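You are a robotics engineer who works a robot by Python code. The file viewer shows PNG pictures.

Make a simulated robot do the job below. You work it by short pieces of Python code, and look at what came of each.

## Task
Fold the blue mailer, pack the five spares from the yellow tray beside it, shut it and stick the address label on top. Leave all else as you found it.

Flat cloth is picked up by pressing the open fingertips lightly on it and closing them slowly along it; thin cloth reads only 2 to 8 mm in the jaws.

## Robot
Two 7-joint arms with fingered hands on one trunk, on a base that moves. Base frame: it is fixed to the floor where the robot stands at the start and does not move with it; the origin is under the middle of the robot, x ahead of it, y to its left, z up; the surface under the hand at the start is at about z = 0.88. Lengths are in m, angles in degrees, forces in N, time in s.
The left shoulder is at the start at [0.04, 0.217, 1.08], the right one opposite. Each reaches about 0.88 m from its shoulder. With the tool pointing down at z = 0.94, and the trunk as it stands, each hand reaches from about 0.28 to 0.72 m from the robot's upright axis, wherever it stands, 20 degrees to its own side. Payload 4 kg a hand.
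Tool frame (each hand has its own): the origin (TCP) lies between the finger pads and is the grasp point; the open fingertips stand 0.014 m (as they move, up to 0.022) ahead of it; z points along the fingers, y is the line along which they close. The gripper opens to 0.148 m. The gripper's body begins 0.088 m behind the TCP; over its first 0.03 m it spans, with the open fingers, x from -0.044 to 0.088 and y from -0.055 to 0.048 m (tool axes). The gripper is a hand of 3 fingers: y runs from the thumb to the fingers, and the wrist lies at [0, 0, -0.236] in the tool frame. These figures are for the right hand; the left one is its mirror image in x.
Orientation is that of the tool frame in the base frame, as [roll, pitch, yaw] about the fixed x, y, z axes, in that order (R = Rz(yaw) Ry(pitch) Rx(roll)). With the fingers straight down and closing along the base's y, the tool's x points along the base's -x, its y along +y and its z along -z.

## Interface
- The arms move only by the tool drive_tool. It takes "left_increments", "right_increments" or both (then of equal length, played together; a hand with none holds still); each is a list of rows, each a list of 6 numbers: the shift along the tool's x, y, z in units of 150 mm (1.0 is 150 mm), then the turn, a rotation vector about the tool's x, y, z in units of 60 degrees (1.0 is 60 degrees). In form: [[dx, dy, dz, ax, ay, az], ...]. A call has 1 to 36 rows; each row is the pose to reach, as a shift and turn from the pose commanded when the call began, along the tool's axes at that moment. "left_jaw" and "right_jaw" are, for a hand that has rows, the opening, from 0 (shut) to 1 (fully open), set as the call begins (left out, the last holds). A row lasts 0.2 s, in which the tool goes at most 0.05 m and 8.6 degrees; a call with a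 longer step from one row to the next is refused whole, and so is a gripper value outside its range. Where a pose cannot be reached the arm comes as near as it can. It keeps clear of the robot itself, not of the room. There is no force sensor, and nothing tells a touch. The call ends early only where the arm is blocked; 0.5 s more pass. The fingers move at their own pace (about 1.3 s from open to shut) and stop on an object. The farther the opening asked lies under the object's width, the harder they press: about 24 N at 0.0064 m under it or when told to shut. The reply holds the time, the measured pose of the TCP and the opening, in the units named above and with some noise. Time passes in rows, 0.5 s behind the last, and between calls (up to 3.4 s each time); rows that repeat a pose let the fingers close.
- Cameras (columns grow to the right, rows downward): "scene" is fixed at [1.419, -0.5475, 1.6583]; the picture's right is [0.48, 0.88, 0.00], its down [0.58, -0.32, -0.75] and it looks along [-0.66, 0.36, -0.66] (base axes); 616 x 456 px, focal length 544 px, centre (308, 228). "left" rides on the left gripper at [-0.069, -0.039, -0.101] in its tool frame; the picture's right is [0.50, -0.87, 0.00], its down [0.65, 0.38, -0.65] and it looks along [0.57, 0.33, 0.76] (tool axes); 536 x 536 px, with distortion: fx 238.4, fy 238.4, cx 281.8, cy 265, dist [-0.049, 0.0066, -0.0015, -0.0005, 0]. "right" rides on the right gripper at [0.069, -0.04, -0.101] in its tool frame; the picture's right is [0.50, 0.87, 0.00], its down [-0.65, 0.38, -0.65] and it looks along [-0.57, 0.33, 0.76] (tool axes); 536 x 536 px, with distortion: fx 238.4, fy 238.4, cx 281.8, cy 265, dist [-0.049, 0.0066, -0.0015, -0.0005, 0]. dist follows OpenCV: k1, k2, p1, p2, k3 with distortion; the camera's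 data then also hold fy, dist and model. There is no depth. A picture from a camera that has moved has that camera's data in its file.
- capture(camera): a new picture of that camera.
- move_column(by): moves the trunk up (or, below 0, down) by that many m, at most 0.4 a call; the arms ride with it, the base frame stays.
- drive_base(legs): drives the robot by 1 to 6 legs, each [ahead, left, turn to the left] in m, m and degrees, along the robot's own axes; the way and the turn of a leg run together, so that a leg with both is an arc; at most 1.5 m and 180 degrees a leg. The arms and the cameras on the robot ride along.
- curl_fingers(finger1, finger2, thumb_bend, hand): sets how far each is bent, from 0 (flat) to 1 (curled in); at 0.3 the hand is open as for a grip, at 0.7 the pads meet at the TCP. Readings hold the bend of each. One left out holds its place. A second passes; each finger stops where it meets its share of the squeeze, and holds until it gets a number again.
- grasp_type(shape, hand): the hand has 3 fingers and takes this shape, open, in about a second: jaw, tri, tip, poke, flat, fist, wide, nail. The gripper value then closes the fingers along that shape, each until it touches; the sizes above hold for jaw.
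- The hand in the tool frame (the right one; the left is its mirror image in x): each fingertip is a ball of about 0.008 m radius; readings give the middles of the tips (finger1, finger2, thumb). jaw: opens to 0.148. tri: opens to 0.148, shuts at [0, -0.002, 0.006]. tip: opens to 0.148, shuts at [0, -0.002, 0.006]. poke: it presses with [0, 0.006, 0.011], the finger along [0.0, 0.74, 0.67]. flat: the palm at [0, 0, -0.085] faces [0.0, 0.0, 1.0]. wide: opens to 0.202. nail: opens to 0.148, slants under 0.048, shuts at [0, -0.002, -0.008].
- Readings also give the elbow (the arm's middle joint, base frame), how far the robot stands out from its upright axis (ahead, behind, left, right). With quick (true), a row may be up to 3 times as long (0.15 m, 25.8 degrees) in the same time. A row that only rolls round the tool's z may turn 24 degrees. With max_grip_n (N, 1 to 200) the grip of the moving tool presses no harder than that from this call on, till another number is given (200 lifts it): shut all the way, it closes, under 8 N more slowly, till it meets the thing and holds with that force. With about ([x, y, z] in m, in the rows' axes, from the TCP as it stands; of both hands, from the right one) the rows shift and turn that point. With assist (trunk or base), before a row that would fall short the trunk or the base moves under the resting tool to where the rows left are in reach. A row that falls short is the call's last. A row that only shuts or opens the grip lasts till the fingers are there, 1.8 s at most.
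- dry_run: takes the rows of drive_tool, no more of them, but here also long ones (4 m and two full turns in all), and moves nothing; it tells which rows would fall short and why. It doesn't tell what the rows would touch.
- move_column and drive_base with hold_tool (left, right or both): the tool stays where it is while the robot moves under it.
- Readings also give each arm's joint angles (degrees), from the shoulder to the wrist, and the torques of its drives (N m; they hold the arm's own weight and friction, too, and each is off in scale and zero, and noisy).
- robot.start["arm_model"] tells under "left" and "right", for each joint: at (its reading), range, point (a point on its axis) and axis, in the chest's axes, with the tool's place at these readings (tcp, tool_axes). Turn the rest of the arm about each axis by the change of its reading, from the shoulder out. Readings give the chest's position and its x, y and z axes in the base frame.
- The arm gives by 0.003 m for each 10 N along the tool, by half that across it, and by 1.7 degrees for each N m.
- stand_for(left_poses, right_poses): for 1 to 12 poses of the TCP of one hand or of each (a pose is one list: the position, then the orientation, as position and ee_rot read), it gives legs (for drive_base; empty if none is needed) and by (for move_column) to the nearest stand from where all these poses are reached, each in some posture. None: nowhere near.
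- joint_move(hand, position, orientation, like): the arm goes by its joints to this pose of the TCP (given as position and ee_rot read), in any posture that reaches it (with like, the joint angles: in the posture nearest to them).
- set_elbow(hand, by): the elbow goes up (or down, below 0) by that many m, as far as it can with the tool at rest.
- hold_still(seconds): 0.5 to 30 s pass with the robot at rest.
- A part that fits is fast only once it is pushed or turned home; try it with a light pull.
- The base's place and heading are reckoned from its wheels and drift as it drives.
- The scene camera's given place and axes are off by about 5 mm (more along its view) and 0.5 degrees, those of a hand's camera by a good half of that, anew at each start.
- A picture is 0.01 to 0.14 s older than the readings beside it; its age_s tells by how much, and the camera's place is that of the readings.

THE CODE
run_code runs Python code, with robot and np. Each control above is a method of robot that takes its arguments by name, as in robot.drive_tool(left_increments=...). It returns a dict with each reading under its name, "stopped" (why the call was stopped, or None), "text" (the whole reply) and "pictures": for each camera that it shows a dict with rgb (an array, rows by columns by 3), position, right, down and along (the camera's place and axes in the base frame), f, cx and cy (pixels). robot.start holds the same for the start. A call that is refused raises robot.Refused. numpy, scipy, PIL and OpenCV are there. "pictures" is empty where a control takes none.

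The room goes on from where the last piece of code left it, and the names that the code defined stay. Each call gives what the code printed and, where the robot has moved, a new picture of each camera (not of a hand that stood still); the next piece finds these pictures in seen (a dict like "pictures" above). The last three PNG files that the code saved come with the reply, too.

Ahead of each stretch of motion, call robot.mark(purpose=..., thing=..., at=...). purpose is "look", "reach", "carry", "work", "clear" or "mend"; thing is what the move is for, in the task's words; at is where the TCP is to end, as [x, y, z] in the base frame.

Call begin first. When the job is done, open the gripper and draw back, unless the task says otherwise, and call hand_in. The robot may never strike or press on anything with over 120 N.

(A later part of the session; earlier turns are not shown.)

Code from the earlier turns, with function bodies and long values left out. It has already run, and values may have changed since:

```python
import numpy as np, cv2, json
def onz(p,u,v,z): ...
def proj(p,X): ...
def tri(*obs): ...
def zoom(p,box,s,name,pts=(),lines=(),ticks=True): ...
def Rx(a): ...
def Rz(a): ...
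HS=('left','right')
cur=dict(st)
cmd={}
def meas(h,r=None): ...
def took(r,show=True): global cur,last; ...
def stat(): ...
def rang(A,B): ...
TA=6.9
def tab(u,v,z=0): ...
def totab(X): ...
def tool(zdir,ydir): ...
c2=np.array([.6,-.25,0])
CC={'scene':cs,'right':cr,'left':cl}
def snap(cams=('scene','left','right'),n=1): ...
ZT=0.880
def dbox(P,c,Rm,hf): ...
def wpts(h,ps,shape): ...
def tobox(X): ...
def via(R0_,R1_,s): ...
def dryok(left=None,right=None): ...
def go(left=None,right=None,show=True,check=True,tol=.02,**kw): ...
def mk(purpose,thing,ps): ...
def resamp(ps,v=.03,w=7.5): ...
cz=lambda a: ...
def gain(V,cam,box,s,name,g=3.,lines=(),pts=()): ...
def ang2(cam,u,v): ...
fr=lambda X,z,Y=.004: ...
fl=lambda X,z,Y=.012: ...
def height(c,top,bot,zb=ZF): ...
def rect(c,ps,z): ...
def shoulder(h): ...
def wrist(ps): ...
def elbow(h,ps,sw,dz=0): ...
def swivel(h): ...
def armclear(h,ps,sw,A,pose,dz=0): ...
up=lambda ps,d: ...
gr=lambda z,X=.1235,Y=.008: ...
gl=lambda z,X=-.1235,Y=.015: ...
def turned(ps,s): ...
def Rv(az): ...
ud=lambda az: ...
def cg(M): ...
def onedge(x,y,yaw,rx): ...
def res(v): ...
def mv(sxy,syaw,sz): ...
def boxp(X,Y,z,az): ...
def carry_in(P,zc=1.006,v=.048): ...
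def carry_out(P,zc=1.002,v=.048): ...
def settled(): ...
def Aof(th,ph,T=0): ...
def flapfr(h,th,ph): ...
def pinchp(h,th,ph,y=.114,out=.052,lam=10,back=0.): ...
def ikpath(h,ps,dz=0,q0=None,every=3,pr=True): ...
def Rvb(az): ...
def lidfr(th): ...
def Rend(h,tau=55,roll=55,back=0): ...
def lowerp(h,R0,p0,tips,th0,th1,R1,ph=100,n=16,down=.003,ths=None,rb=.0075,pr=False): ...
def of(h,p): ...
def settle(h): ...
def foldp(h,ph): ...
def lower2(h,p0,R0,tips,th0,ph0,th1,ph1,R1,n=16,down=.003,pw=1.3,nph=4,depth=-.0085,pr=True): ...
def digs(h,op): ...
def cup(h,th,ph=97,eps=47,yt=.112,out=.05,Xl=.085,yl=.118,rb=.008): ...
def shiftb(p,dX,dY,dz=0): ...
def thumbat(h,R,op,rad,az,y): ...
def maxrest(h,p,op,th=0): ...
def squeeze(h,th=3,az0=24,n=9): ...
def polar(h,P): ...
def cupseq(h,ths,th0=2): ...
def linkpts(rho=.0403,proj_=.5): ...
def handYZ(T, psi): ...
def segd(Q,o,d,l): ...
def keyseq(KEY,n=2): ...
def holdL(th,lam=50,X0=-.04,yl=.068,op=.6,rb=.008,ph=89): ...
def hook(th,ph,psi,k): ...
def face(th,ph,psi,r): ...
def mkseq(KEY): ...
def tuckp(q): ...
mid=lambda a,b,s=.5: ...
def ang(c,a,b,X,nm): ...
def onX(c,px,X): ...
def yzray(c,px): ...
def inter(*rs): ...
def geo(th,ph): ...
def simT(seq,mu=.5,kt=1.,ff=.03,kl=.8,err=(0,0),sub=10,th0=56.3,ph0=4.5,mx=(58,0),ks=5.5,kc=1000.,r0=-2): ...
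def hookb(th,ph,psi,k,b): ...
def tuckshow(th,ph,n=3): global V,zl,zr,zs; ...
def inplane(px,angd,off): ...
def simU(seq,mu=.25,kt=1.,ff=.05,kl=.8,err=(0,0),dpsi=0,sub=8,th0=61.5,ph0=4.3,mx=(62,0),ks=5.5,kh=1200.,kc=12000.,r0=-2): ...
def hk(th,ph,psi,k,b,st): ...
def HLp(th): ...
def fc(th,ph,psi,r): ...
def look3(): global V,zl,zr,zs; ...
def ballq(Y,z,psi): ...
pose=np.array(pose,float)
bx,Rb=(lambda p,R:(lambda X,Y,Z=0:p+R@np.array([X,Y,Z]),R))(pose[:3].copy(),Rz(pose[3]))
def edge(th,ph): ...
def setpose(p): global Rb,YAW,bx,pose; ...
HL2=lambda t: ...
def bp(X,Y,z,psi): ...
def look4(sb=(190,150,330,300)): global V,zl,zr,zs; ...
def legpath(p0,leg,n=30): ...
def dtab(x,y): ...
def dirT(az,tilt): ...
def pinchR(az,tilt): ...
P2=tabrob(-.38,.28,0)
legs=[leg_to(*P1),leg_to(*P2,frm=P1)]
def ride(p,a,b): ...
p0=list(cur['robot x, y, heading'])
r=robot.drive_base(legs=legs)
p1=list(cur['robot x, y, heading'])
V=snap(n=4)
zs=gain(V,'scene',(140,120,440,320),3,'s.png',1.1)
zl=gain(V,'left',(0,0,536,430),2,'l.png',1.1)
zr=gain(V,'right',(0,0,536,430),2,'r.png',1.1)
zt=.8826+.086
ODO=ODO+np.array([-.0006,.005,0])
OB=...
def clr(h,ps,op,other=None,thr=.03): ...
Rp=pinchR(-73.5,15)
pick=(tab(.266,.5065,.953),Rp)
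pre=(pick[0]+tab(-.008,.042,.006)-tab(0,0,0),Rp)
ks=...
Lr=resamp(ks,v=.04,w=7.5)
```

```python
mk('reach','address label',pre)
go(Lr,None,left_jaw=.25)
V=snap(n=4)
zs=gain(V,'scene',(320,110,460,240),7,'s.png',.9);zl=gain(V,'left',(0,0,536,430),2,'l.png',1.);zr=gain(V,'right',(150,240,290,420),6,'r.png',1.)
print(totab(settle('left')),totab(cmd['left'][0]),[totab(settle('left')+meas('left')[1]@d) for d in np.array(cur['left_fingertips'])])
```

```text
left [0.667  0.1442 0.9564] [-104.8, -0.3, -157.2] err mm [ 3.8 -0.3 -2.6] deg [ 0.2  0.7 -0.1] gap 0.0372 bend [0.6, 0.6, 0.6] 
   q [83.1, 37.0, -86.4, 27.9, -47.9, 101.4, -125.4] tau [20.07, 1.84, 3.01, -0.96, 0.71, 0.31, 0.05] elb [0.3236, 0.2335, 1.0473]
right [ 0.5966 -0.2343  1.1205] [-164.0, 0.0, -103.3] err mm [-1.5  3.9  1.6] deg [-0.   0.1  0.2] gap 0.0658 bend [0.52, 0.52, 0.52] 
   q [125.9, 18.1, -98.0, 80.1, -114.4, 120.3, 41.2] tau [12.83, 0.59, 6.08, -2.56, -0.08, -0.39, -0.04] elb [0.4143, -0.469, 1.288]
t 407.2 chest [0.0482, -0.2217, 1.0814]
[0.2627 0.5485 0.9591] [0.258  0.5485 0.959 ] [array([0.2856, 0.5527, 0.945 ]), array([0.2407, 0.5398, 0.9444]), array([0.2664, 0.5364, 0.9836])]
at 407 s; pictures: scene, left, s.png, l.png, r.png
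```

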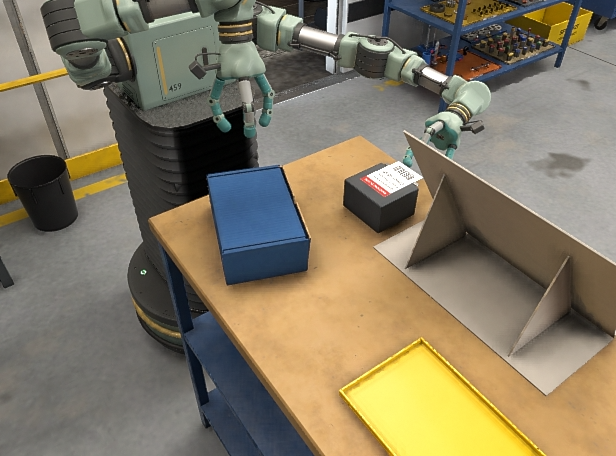

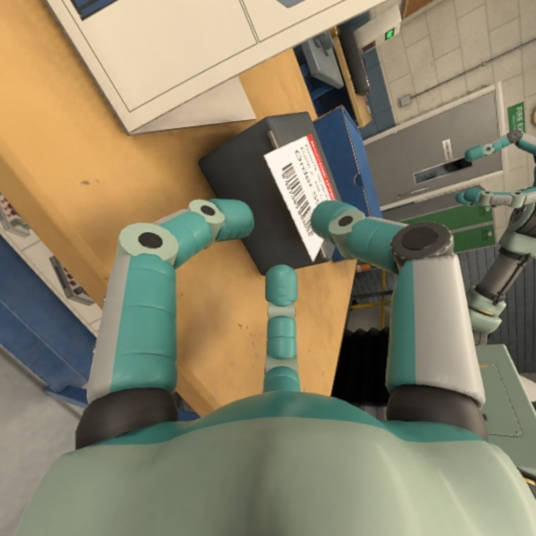

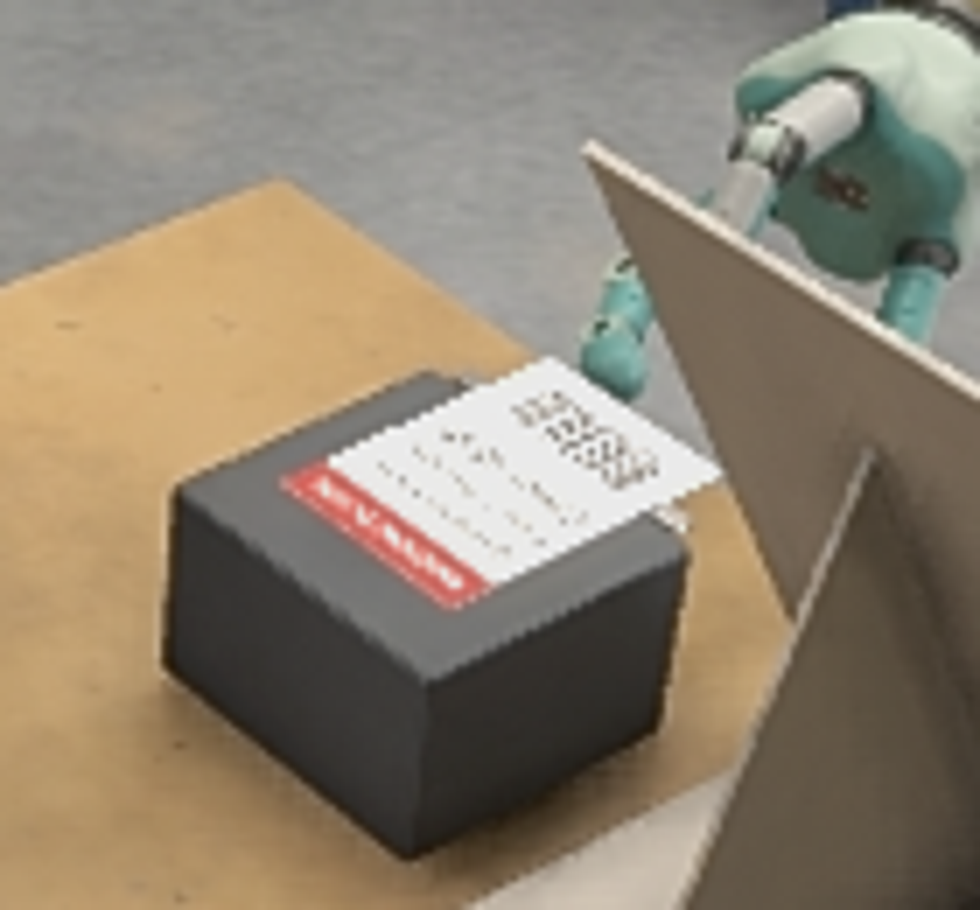

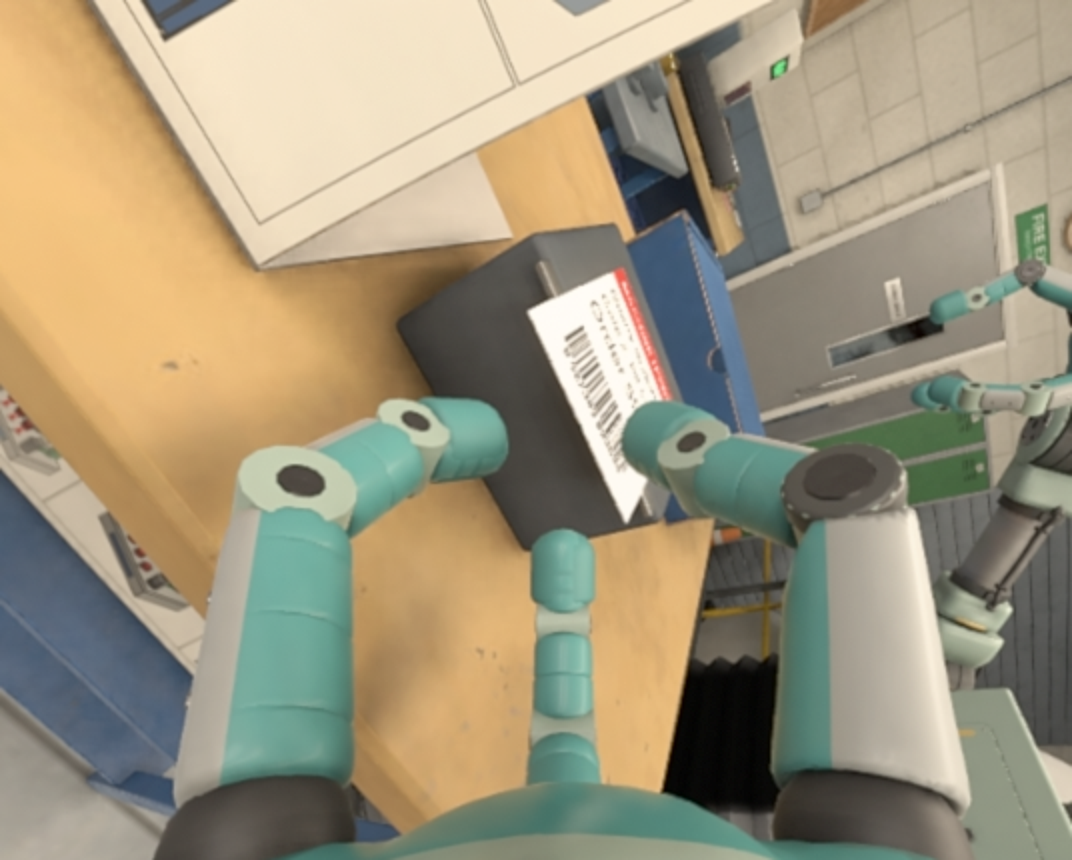

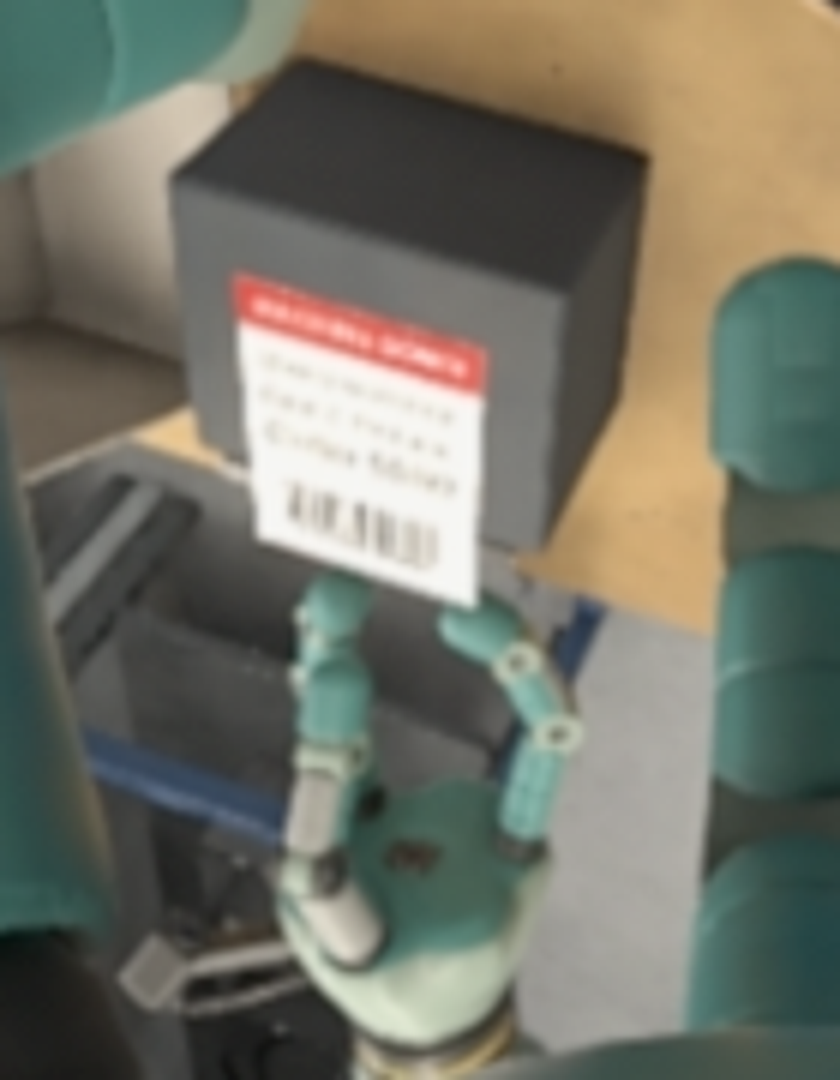

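```python
obsL={'free+':((723,470),(260,541),(528,313)),'free-':((551,356),(473,606),(627,522)),'red+':((453,612),(234,273),(622,268))}
for k,(a,b,c) in obsL.items():
    A_,B__,C_=(V['scene'],*zs(*a)),(V['right'],*zr(*b)),(V['left'],*zl(*c))
    for nm,o in(('all',(A_,B__,C_)),('sl',(A_,C_)),('rl',(B__,C_)),('sr',(A_,B__))):
        X,e=tri(*o);print(k,nm,totab(X),np.round(e,4))
# left camera alone: horizontal label of known size
from scipy.optimize import least_squares
def lab(x): 
    R_=Rz(TA+x[3]);c=tab(x[0],x[1],x[2]);return np.array([c+R_@[.03775,0,0],c+R_@[-.03775,0,0],c+R_@[.03775,-.114,0]])
px=np.array([zl(*obsL[k][2]) for k in obsL])
s=least_squares(lambda x:(proj(V['left'],lab(x))-px).ravel(),[.27,.51,.955,1.5],x_scale=[.01,.01,.01,1]);print(s.x.round(4),s.fun.round(2))
T=[settle('left')+meas('left')[1]@d for d in np.array(cur['left_fingertips'])]
print(proj(V['left'],np.array(T))*2)
for z in (.951,.953,.955,.957): print(z,[totab(onz(V['left'],*p,z)) for p in px])
zoom(V['left'],(190,110,400,330),5,'l.png',T)
```

```text
free+ all [0.3075 0.5124 0.9544] [0.001  0.0013 0.002 ]
free+ sl [0.3085 0.5114 0.9546] [0.0013 0.0013]
free+ rl [0.3081 0.5136 0.9542] [0.0015 0.0015]
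free+ sr [0.3063 0.5125 0.9543] [0.0003 0.0003]
free- all [0.2316 0.509  0.9546] [0.0008 0.0007 0.0003]
free- sl [0.2319 0.5094 0.955 ] [0.0004 0.0004]
free- rl [0.2315 0.5083 0.9542] [0.0001 0.0001]
free- sr [0.2314 0.5093 0.9544] [0.0007 0.0007]
red+ all [0.3115 0.3971 0.9548] [0.0006 0.0017 0.0019]
red+ sl [0.3129 0.3956 0.9555] [0.0006 0.0006]
red+ rl [0.3118 0.398  0.9549] [0.0018 0.0018]
red+ sr [0.3103 0.3979 0.9537] [0.0003 0.0003]
[0.2716 0.5147 0.9564 2.0008] [ 0.5  -0.23 -0.23  0.27 -0.5   0.02]
[[477.3503 441.6866]
 [563.7996 553.7912]
 [652.6726 441.3261]]
0.951 [array([0.3099, 0.5056, 0.951 ]), array([0.2282, 0.5013, 0.951 ]), array([0.3141, 0.3797, 0.951 ])]
0.953 [array([0.3097, 0.5097, 0.953 ]), array([0.2303, 0.5056, 0.953 ]), array([0.3138, 0.3874, 0.953 ])]
0.955 [array([0.3095, 0.5139, 0.955 ]), array([0.2324, 0.5099, 0.955 ]), array([0.3134, 0.3951, 0.955 ])]
0.957 [array([0.3093, 0.5181, 0.957 ]), array([0.2345, 0.5142, 0.957 ]), array([0.3131, 0.4028, 0.957 ])]
at 407 s; pictures: l.png
```

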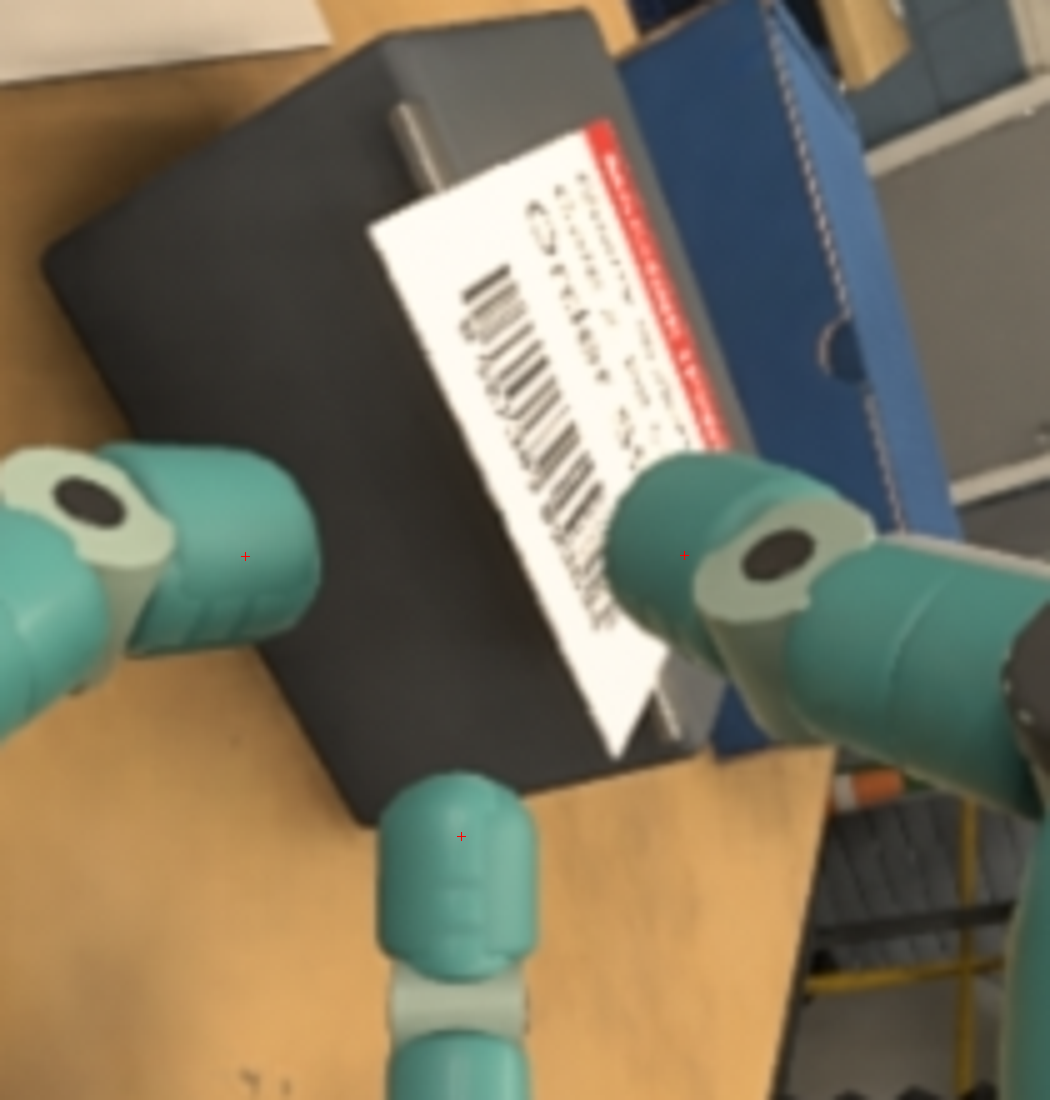

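```python
pick=(tab(.2645,.5052,.9535),Rp)
Lr=resamp([cmd['left'],(tab(.2625,.518,.9545),Rp,.015),(*pick,.007)])
mk('reach','address label',pick)
go(Lr,None)
V=snap(n=3)
T=[settle('left')+meas('left')[1]@d for d in np.array(cur['left_fingertips'])];print(totab(settle('left')),[totab(t) for t in T])
zs=gain(V,'scene',(330,110,460,240),7,'s.png',.9);zl=gain(V,'left',(160,110,400,350),4,'l.png',1.);zr=gain(V,'right',(150,240,290,400),6,'r.png',1.)
```

```text
left [0.6768 0.0995 0.9516] [-104.9, -0.3, -157.2] err mm [ 1.9 -2.8 -1.9] deg [ 0.1  0.7 -0.1] gap 0.0372 bend [0.6, 0.6, 0.6] 
   q [81.3, 38.9, -83.5, 41.3, -44.8, 87.2, -115.9] tau [19.76, 3.01, 5.07, 0.6, 0.79, 0.32, 0.14] elb [0.3123, 0.2456, 1.0403]
right [ 0.5971 -0.2346  1.1201] [-164.0, 0.0, -103.3] err mm [-1.   3.6  1.2] deg [-0.   0.1  0.2] gap 0.0658 bend [0.52, 0.52, 0.52] 
   q [125.9, 18.1, -98.0, 80.1, -114.4, 120.3, 41.1] tau [13.29, 0.71, 6.0, -2.49, -0.08, -0.29, 0.0] elb [0.4143, -0.469, 1.288]
t 409.0 chest [0.0485, -0.222, 1.0814]
[0.2653 0.5033 0.952 ] [array([0.2883, 0.5074, 0.9379]), array([0.2434, 0.4946, 0.9373]), array([0.269 , 0.4911, 0.9766])]
at 409 s; pictures: scene, left, s.png, l.png, r.png
```

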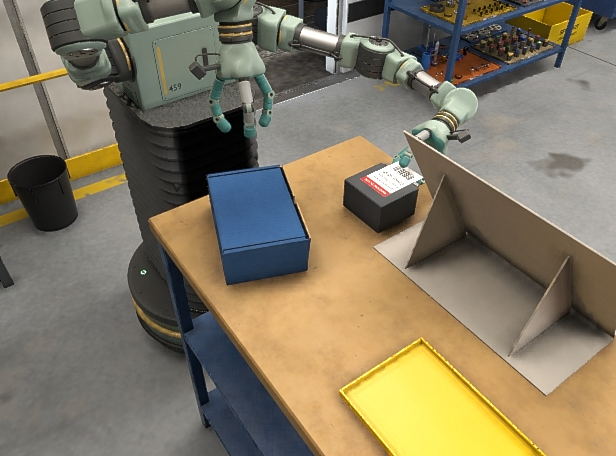

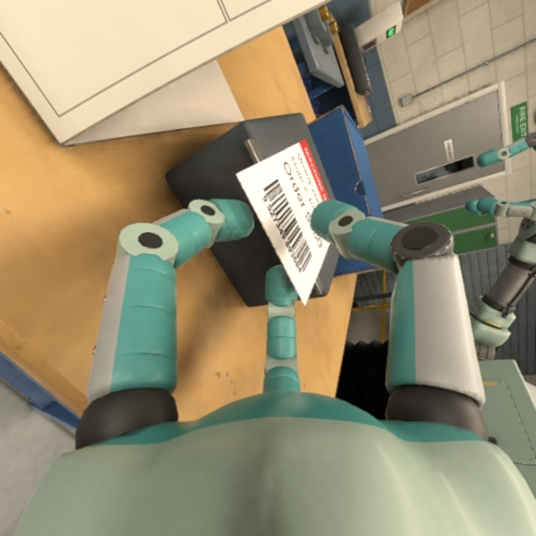

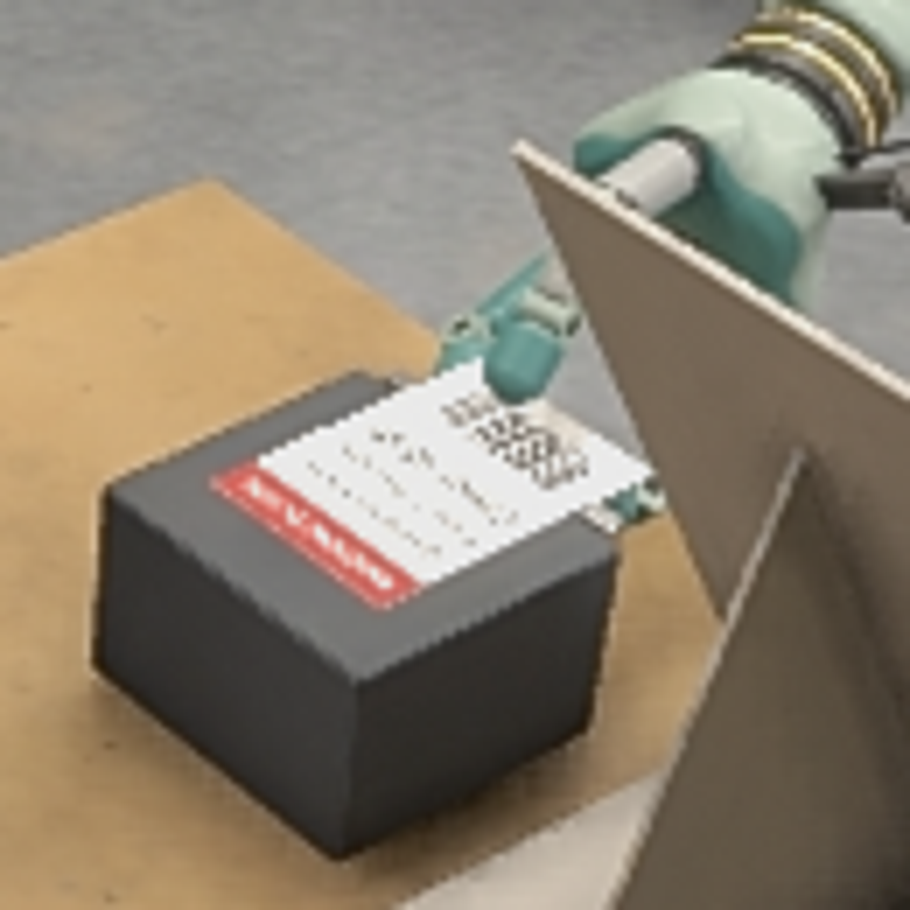

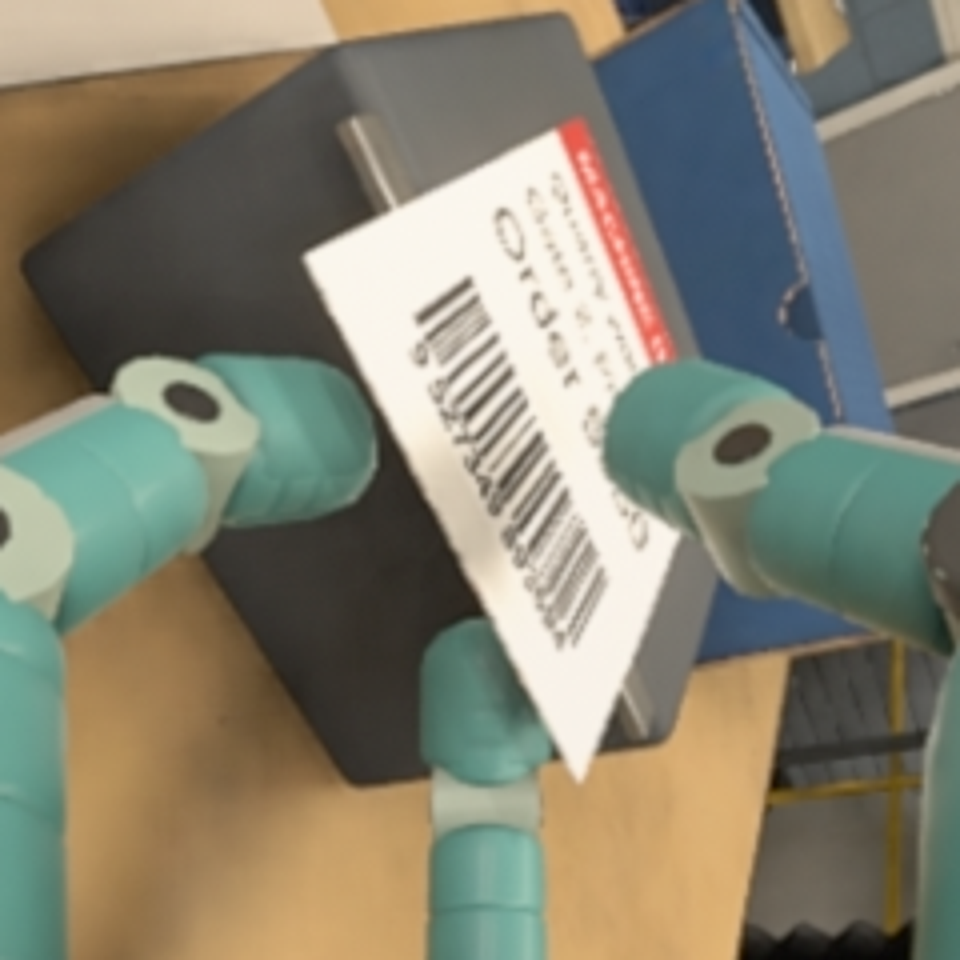

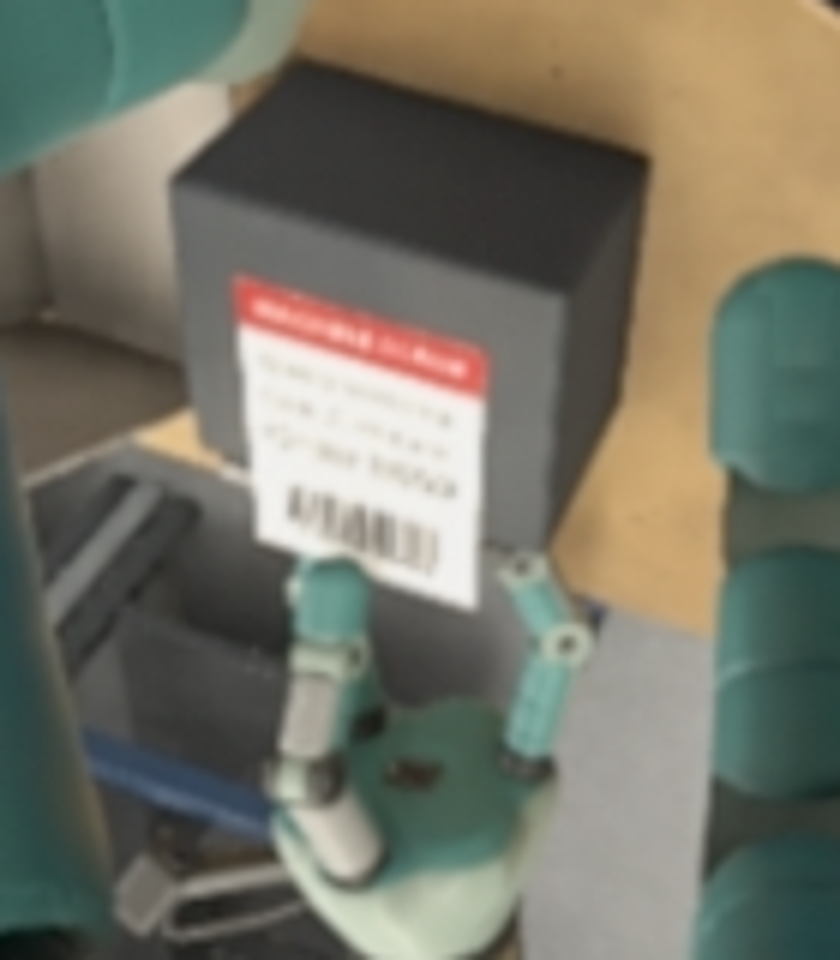

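```python
px=np.array([zl(*p) for p in[(304,256),(580,784),(584,117)]])
s=least_squares(lambda x:(proj(V['left'],lab(x))-px).ravel(),[.27,.51,.955,1.5],x_scale=[.01,.01,.01,1]);print(s.x.round(4),s.fun.round(2))
for z in (.953,.9546,.956): print(z,[totab(onz(V['left'],*p,z)) for p in px],'bar',totab(onz(V['left'],*zl(338,125),z-.003)),totab(onz(V['left'],*zl(641,738),z-.003)))
P=settle('left');print([totab(P+meas('left')[1]@d) for d in digs('left',.04)])
```

```text
[0.2712 0.5156 0.9558 1.5601] [ 0.19 -0.29  0.32  0.18 -0.83  0.29]
0.953 [array([0.309 , 0.5126, 0.953 ]), array([0.2305, 0.5104, 0.953 ]), array([0.3123, 0.3906, 0.953 ])] bar [0.3222 0.4865 0.95  ] [0.2165 0.4812 0.95  ]
0.9546 [array([0.3089, 0.515 , 0.9546]), array([0.2324, 0.5129, 0.9546]), array([0.3122, 0.3961, 0.9546])] bar [0.3218 0.4895 0.9516] [0.2187 0.4843 0.9516]
0.956 [array([0.3088, 0.5172, 0.956 ]), array([0.2341, 0.5151, 0.956 ]), array([0.312, 0.401, 0.956])] bar [0.3214 0.4921 0.953 ] [0.2206 0.4871 0.953 ]
[array([0.2756, 0.5016, 0.9451]), array([0.2573, 0.4964, 0.9452]), array([0.2677, 0.495 , 0.9611])]
at 409 s; pictures: none, as the robot has not moved
```

```python
pick=(tab(.2645,.5075,.9545),Rp)
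mk('reach','address label',pick)
go([pick]*6,None,left_jaw=0,max_grip_n=10)
V=snap(n=3)
T=[settle('left')+meas('left')[1]@d for d in np.array(cur['left_fingertips'])];print(totab(settle('left')),[totab(t) for t in T],cur['left_fingertips'])
zs=gain(V,'scene',(330,110,460,240),7,'s.png',.9);zl=gain(V,'left',(160,110,400,350),4,'l.png',1.);zr=gain(V,'right',(150,240,290,400),6,'r.png',1.)
```

```text
left [0.6771 0.1016 0.9528] [-104.9, -0.3, -157.2] err mm [ 2.5 -3.  -1.7] deg [ 0.1  0.7 -0.1] gap 0.0013 bend [0.7, 0.7, 0.68] 
   q [81.5, 38.7, -83.6, 40.5, -45.0, 87.8, -116.2] tau [19.74, 2.94, 4.78, 0.05, 0.68, 0.27, 0.01] elb [0.3143, 0.2452, 1.04]
right [ 0.5975 -0.2345  1.1193] [-164.0, 0.0, -103.3] err mm [-0.6  3.7  0.4] deg [-0.   0.1  0.2] gap 0.0658 bend [0.52, 0.52, 0.52] 
   q [125.9, 18.1, -98.0, 80.0, -114.4, 120.3, 41.1] tau [12.76, 0.54, 6.4, -1.78, -0.06, -0.3, -0.01] elb [0.4143, -0.469, 1.288]
t 410.8 chest [0.0486, -0.222, 1.0814]
[0.2657 0.5038 0.9529] [array([0.2739, 0.5001, 0.948 ]), array([0.2605, 0.4958, 0.9471]), array([0.2684, 0.4955, 0.9626])] [[-0.0069, 0.0032, 0.0069], [0.0071, 0.004, 0.0076], [-0.0003, -0.0116, 0.006]]
at 411 s; pictures: scene, left, s.png, l.png, r.png
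```

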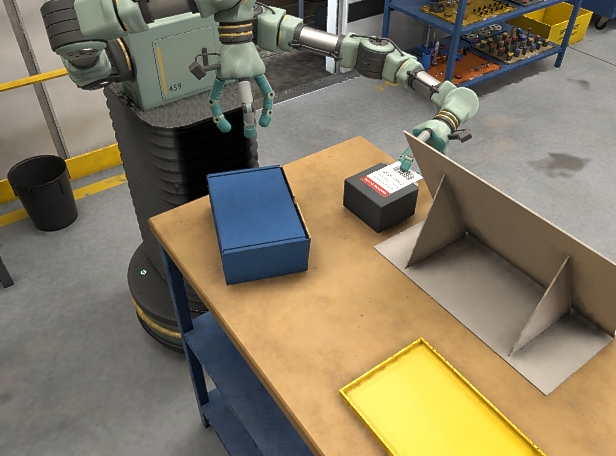

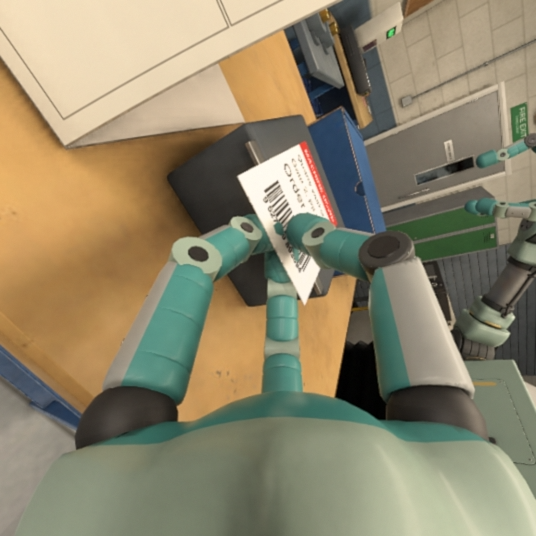

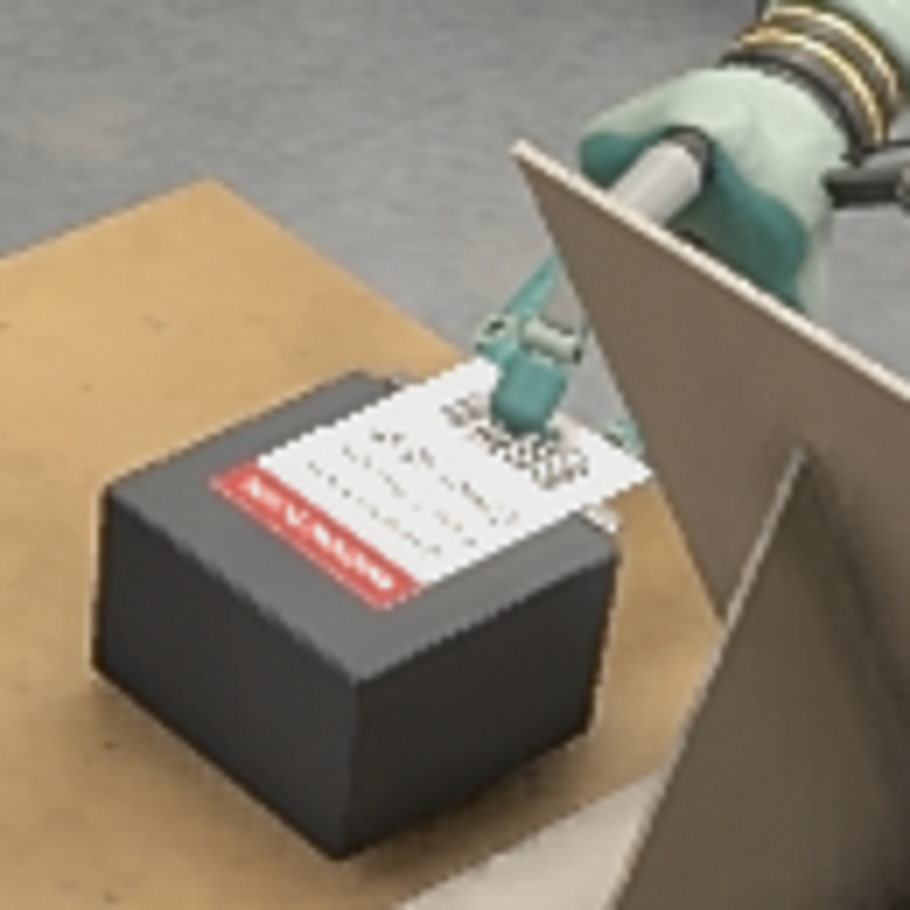

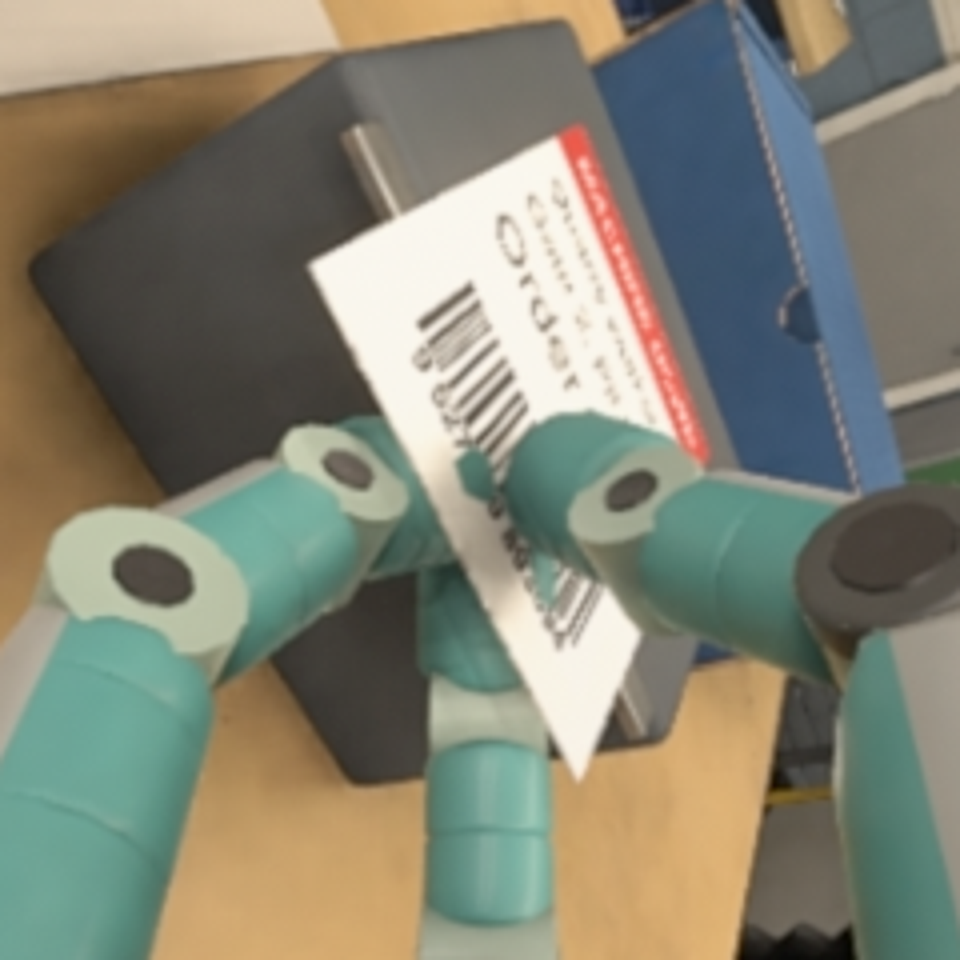

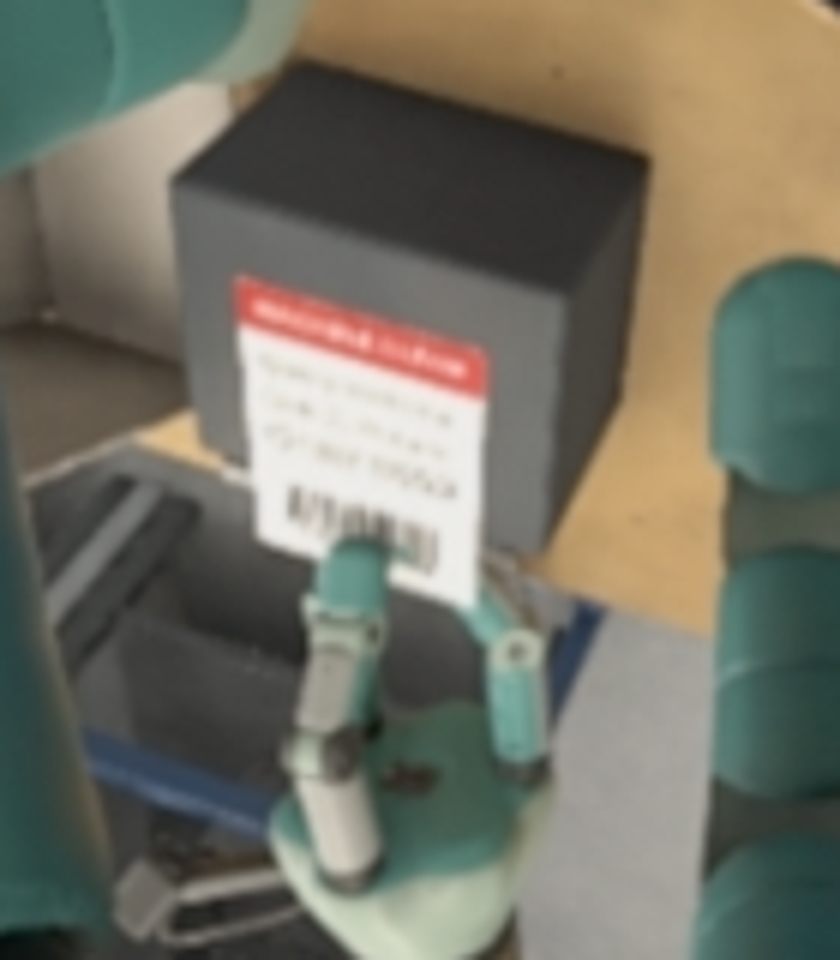

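```python
p1_=(tab(.2635,.5165,.9595),Rp);p2_=(tab(.260,.528,.982),Rp)
Lr=resamp([cmd['left'],(*p1_,.0035),(*p2_,.007)])
mk('carry','address label',p2_)
go(Lr,None)
def lookL(sb=(330,100,460,240),rb=(130,220,300,400)):
    global V,zs,zl,zr,T
    V=snap(n=3)
    T=[settle('left')+meas('left')[1]@d for d in np.array(cur['left_fingertips'])];print(totab(settle('left')),[totab(t) for t in T],cur['left_fingertips'])
    zs=gain(V,'scene',sb,7,'s.png',.9);zl=gain(V,'left',(160,110,400,350),4,'l.png',1.);zr=gain(V,'right',rb,5,'r.png',1.)
lookL()
```

```text
left [0.6698 0.1247 0.9816] [-104.9, -0.3, -157.1] err mm [ 2.1  0.3 -0.4] deg [ 0.1  0.6 -0.2] gap 0.0016 bend [0.71, 0.71, 0.69] 
   q [85.4, 39.9, -87.3, 38.2, -44.1, 92.5, -117.4] tau [20.48, 2.11, 4.34, -0.78, 0.6, 0.42, 0.01] elb [0.3128, 0.2504, 1.0627]
right [ 0.5972 -0.2342  1.1194] [-164.0, 0.0, -103.3] err mm [-0.9  4.   0.5] deg [-0.   0.1  0.2] gap 0.0658 bend [0.52, 0.52, 0.52] 
   q [125.7, 18.2, -98.0, 80.3, -114.4, 120.2, 41.4] tau [12.69, 0.58, 6.12, -2.68, -0.09, -0.3, -0.04] elb [0.4163, -0.4729, 1.2895]
t 412.7 chest [0.0469, -0.2215, 1.083]
[0.2618 0.5274 0.9819] [array([0.2677, 0.5248, 0.9774]), array([0.2575, 0.521 , 0.9781]), array([0.2644, 0.5193, 0.9891])] [[-0.005, 0.0032, 0.0052], [0.0059, 0.0024, 0.0058], [-0.0002, -0.0092, 0.0064]]
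at 413 s; pictures: scene, left, s.png, l.png, r.png
```

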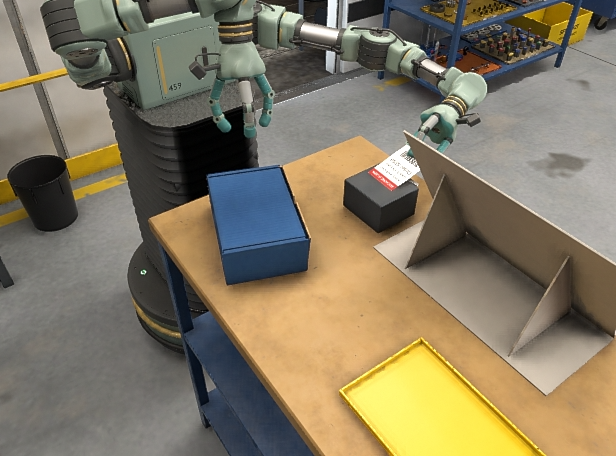

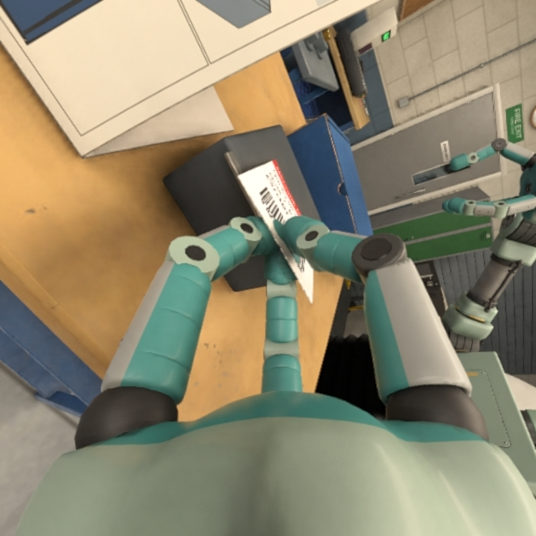

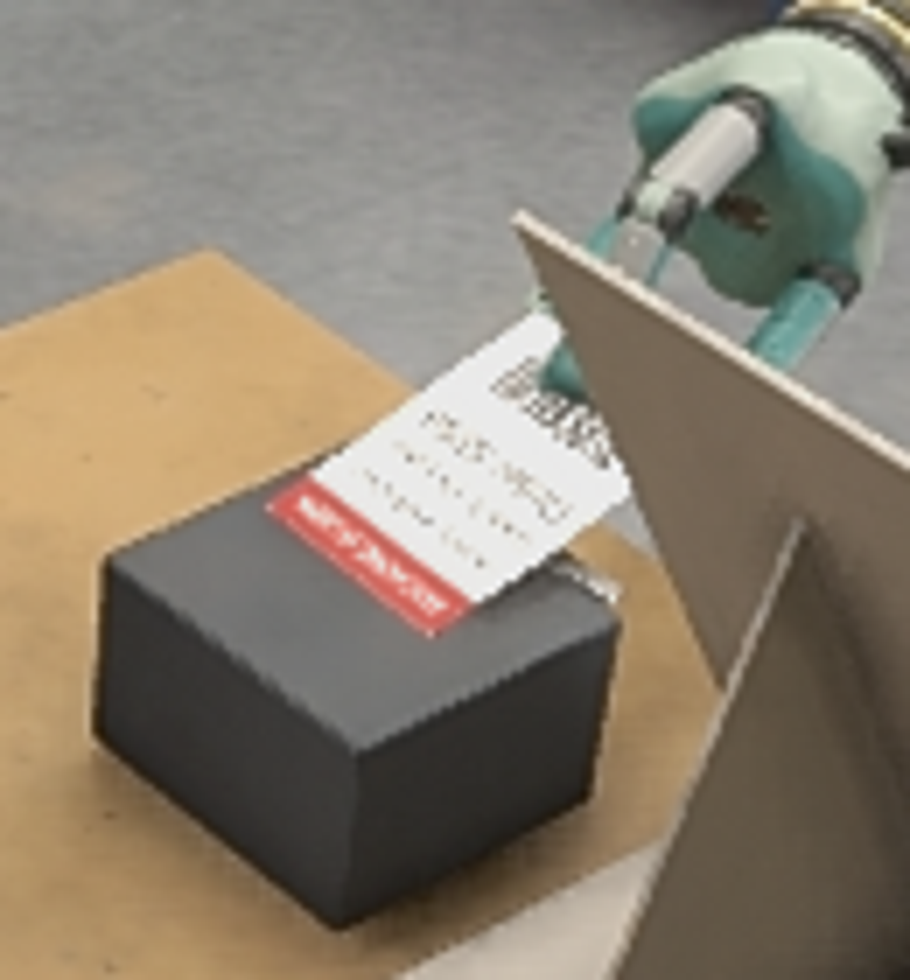

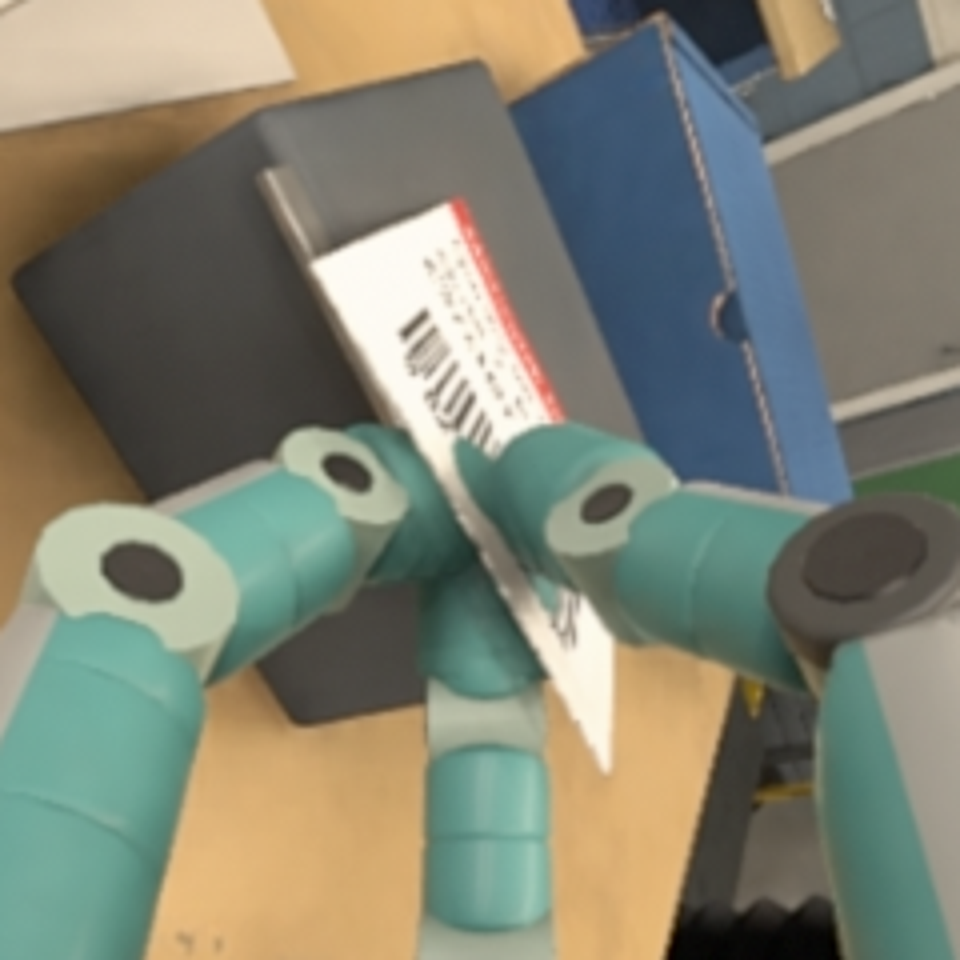

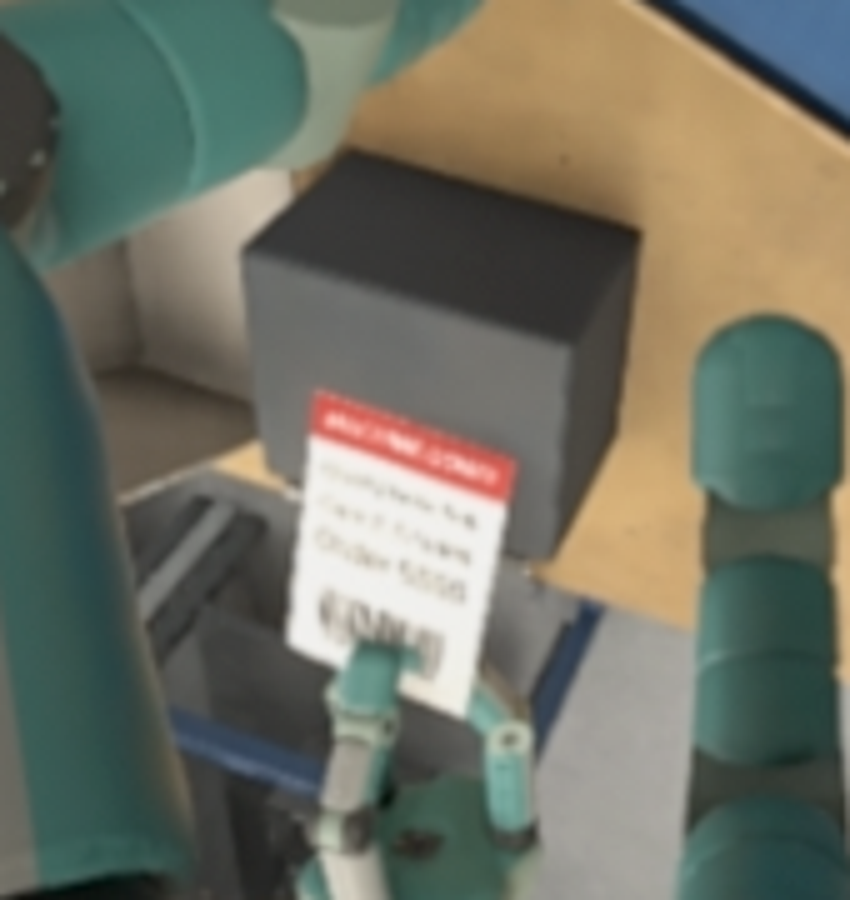

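```python
azT=pose[3]-90
def prs(Y,z,tilt=0,X=0,op=.27):
    """right hand over the lid: two fingertips (ball centres) at Y,z; thumb toward the hinge; tilt>0: wrist toward the hinge"""
    s,c=np.sin(np.radians(tilt)),np.cos(np.radians(tilt));R_=tool(Rb@[0,s,-c],Rb@[0,c,s]);d=digs('right',op);return (bx(X,Y,z)-R_@((d[0]+d[1])/2),R_)
prep=prs(-.06,.165)
Rpl=pinchR(pose[3]-TA-90+14.3,21)
hov=(bx(0,.052,.155),Rpl)
ks=[cmd['left'],(tab(.254,.525,1.015),Rp,.018),(tab(.236,.47,1.05),via(Rp,Rpl,.2))]
L1=resamp(ks,v=.03);L2=resamp([ks[-1],(tab(.215,.33,1.06),via(Rp,Rpl,.7)),(*hov,.025)],v=.035)
R1=resamp([cmd['right'],prep],v=.02,w=7.5);print(len(L1),len(L2),len(R1))
print(dryok(L1+L2,R1));clr('left',L1+L2,.02,('right',R1,.3));clr('right',R1,.436)
_=ikpath('right',R1+[prs(-.044,.09),prs(.046,.09)],every=4)
_=ikpath('left',L1+L2+[(bx(0,.052,.106),Rpl)],every=4)
```

```text
5 10 13
(True, 'every row is in reach\nleft fingertips at the last pose, as now bent (base frame): [[0.66, -0.207, 1.033], [0.649, -0.207, 1.033], [0.655, -0.212, 1.044]]\nright fingertips at the last pose, as now bent (base frame): [[0.595, -0.293, 1.048], [0.663, -0.31, 1.048], [0.615, -0.36, 1.049]]')
left {('fingers', 'label'): (0.027, 0)}
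right {}
right 0 [ 125.   19.  -99.   79. -115.  121.   46.] elb [-0.165 -0.265  0.399] res 0.0
right 4 [ 122.   21.  -99.   76. -117.  125.   66.] elb [-0.153 -0.273  0.382] res 0.0
right 8 [ 118.   24.  -97.   73. -118.  129.   88.] elb [-0.141 -0.288  0.36 ] res 0.0
right 12 [ 113.   28.  -93.   71. -120.  130.  110.] elb [-0.13  -0.31   0.333] res 0.0
right 14 [ 103.   14.  -91.   60. -122.  122.  117.] elb [-0.124 -0.214  0.285] res 0.0
left 0 [  87.   41.  -87.   41.  -44.   90. -114.] elb [-0.449  0.418  0.184] res 0.0
left 4 [  92.   42.  -87.   55.  -44.   83. -103.] elb [-0.456  0.423  0.213] res 0.0
left 8 [ 94.  32. -88.  60. -44.  78. -98.] elb [-0.403  0.385  0.226] res 0.0
left 12 [ 94.  21. -89.  56. -45.  76. -96.] elb [-0.354  0.336  0.224] res 0.0
left 15 [  89.   15.  -90.   52.  -45.   74. -100.] elb [-0.331  0.305  0.193] res 0.0001
at 413 s; pictures: scene
```

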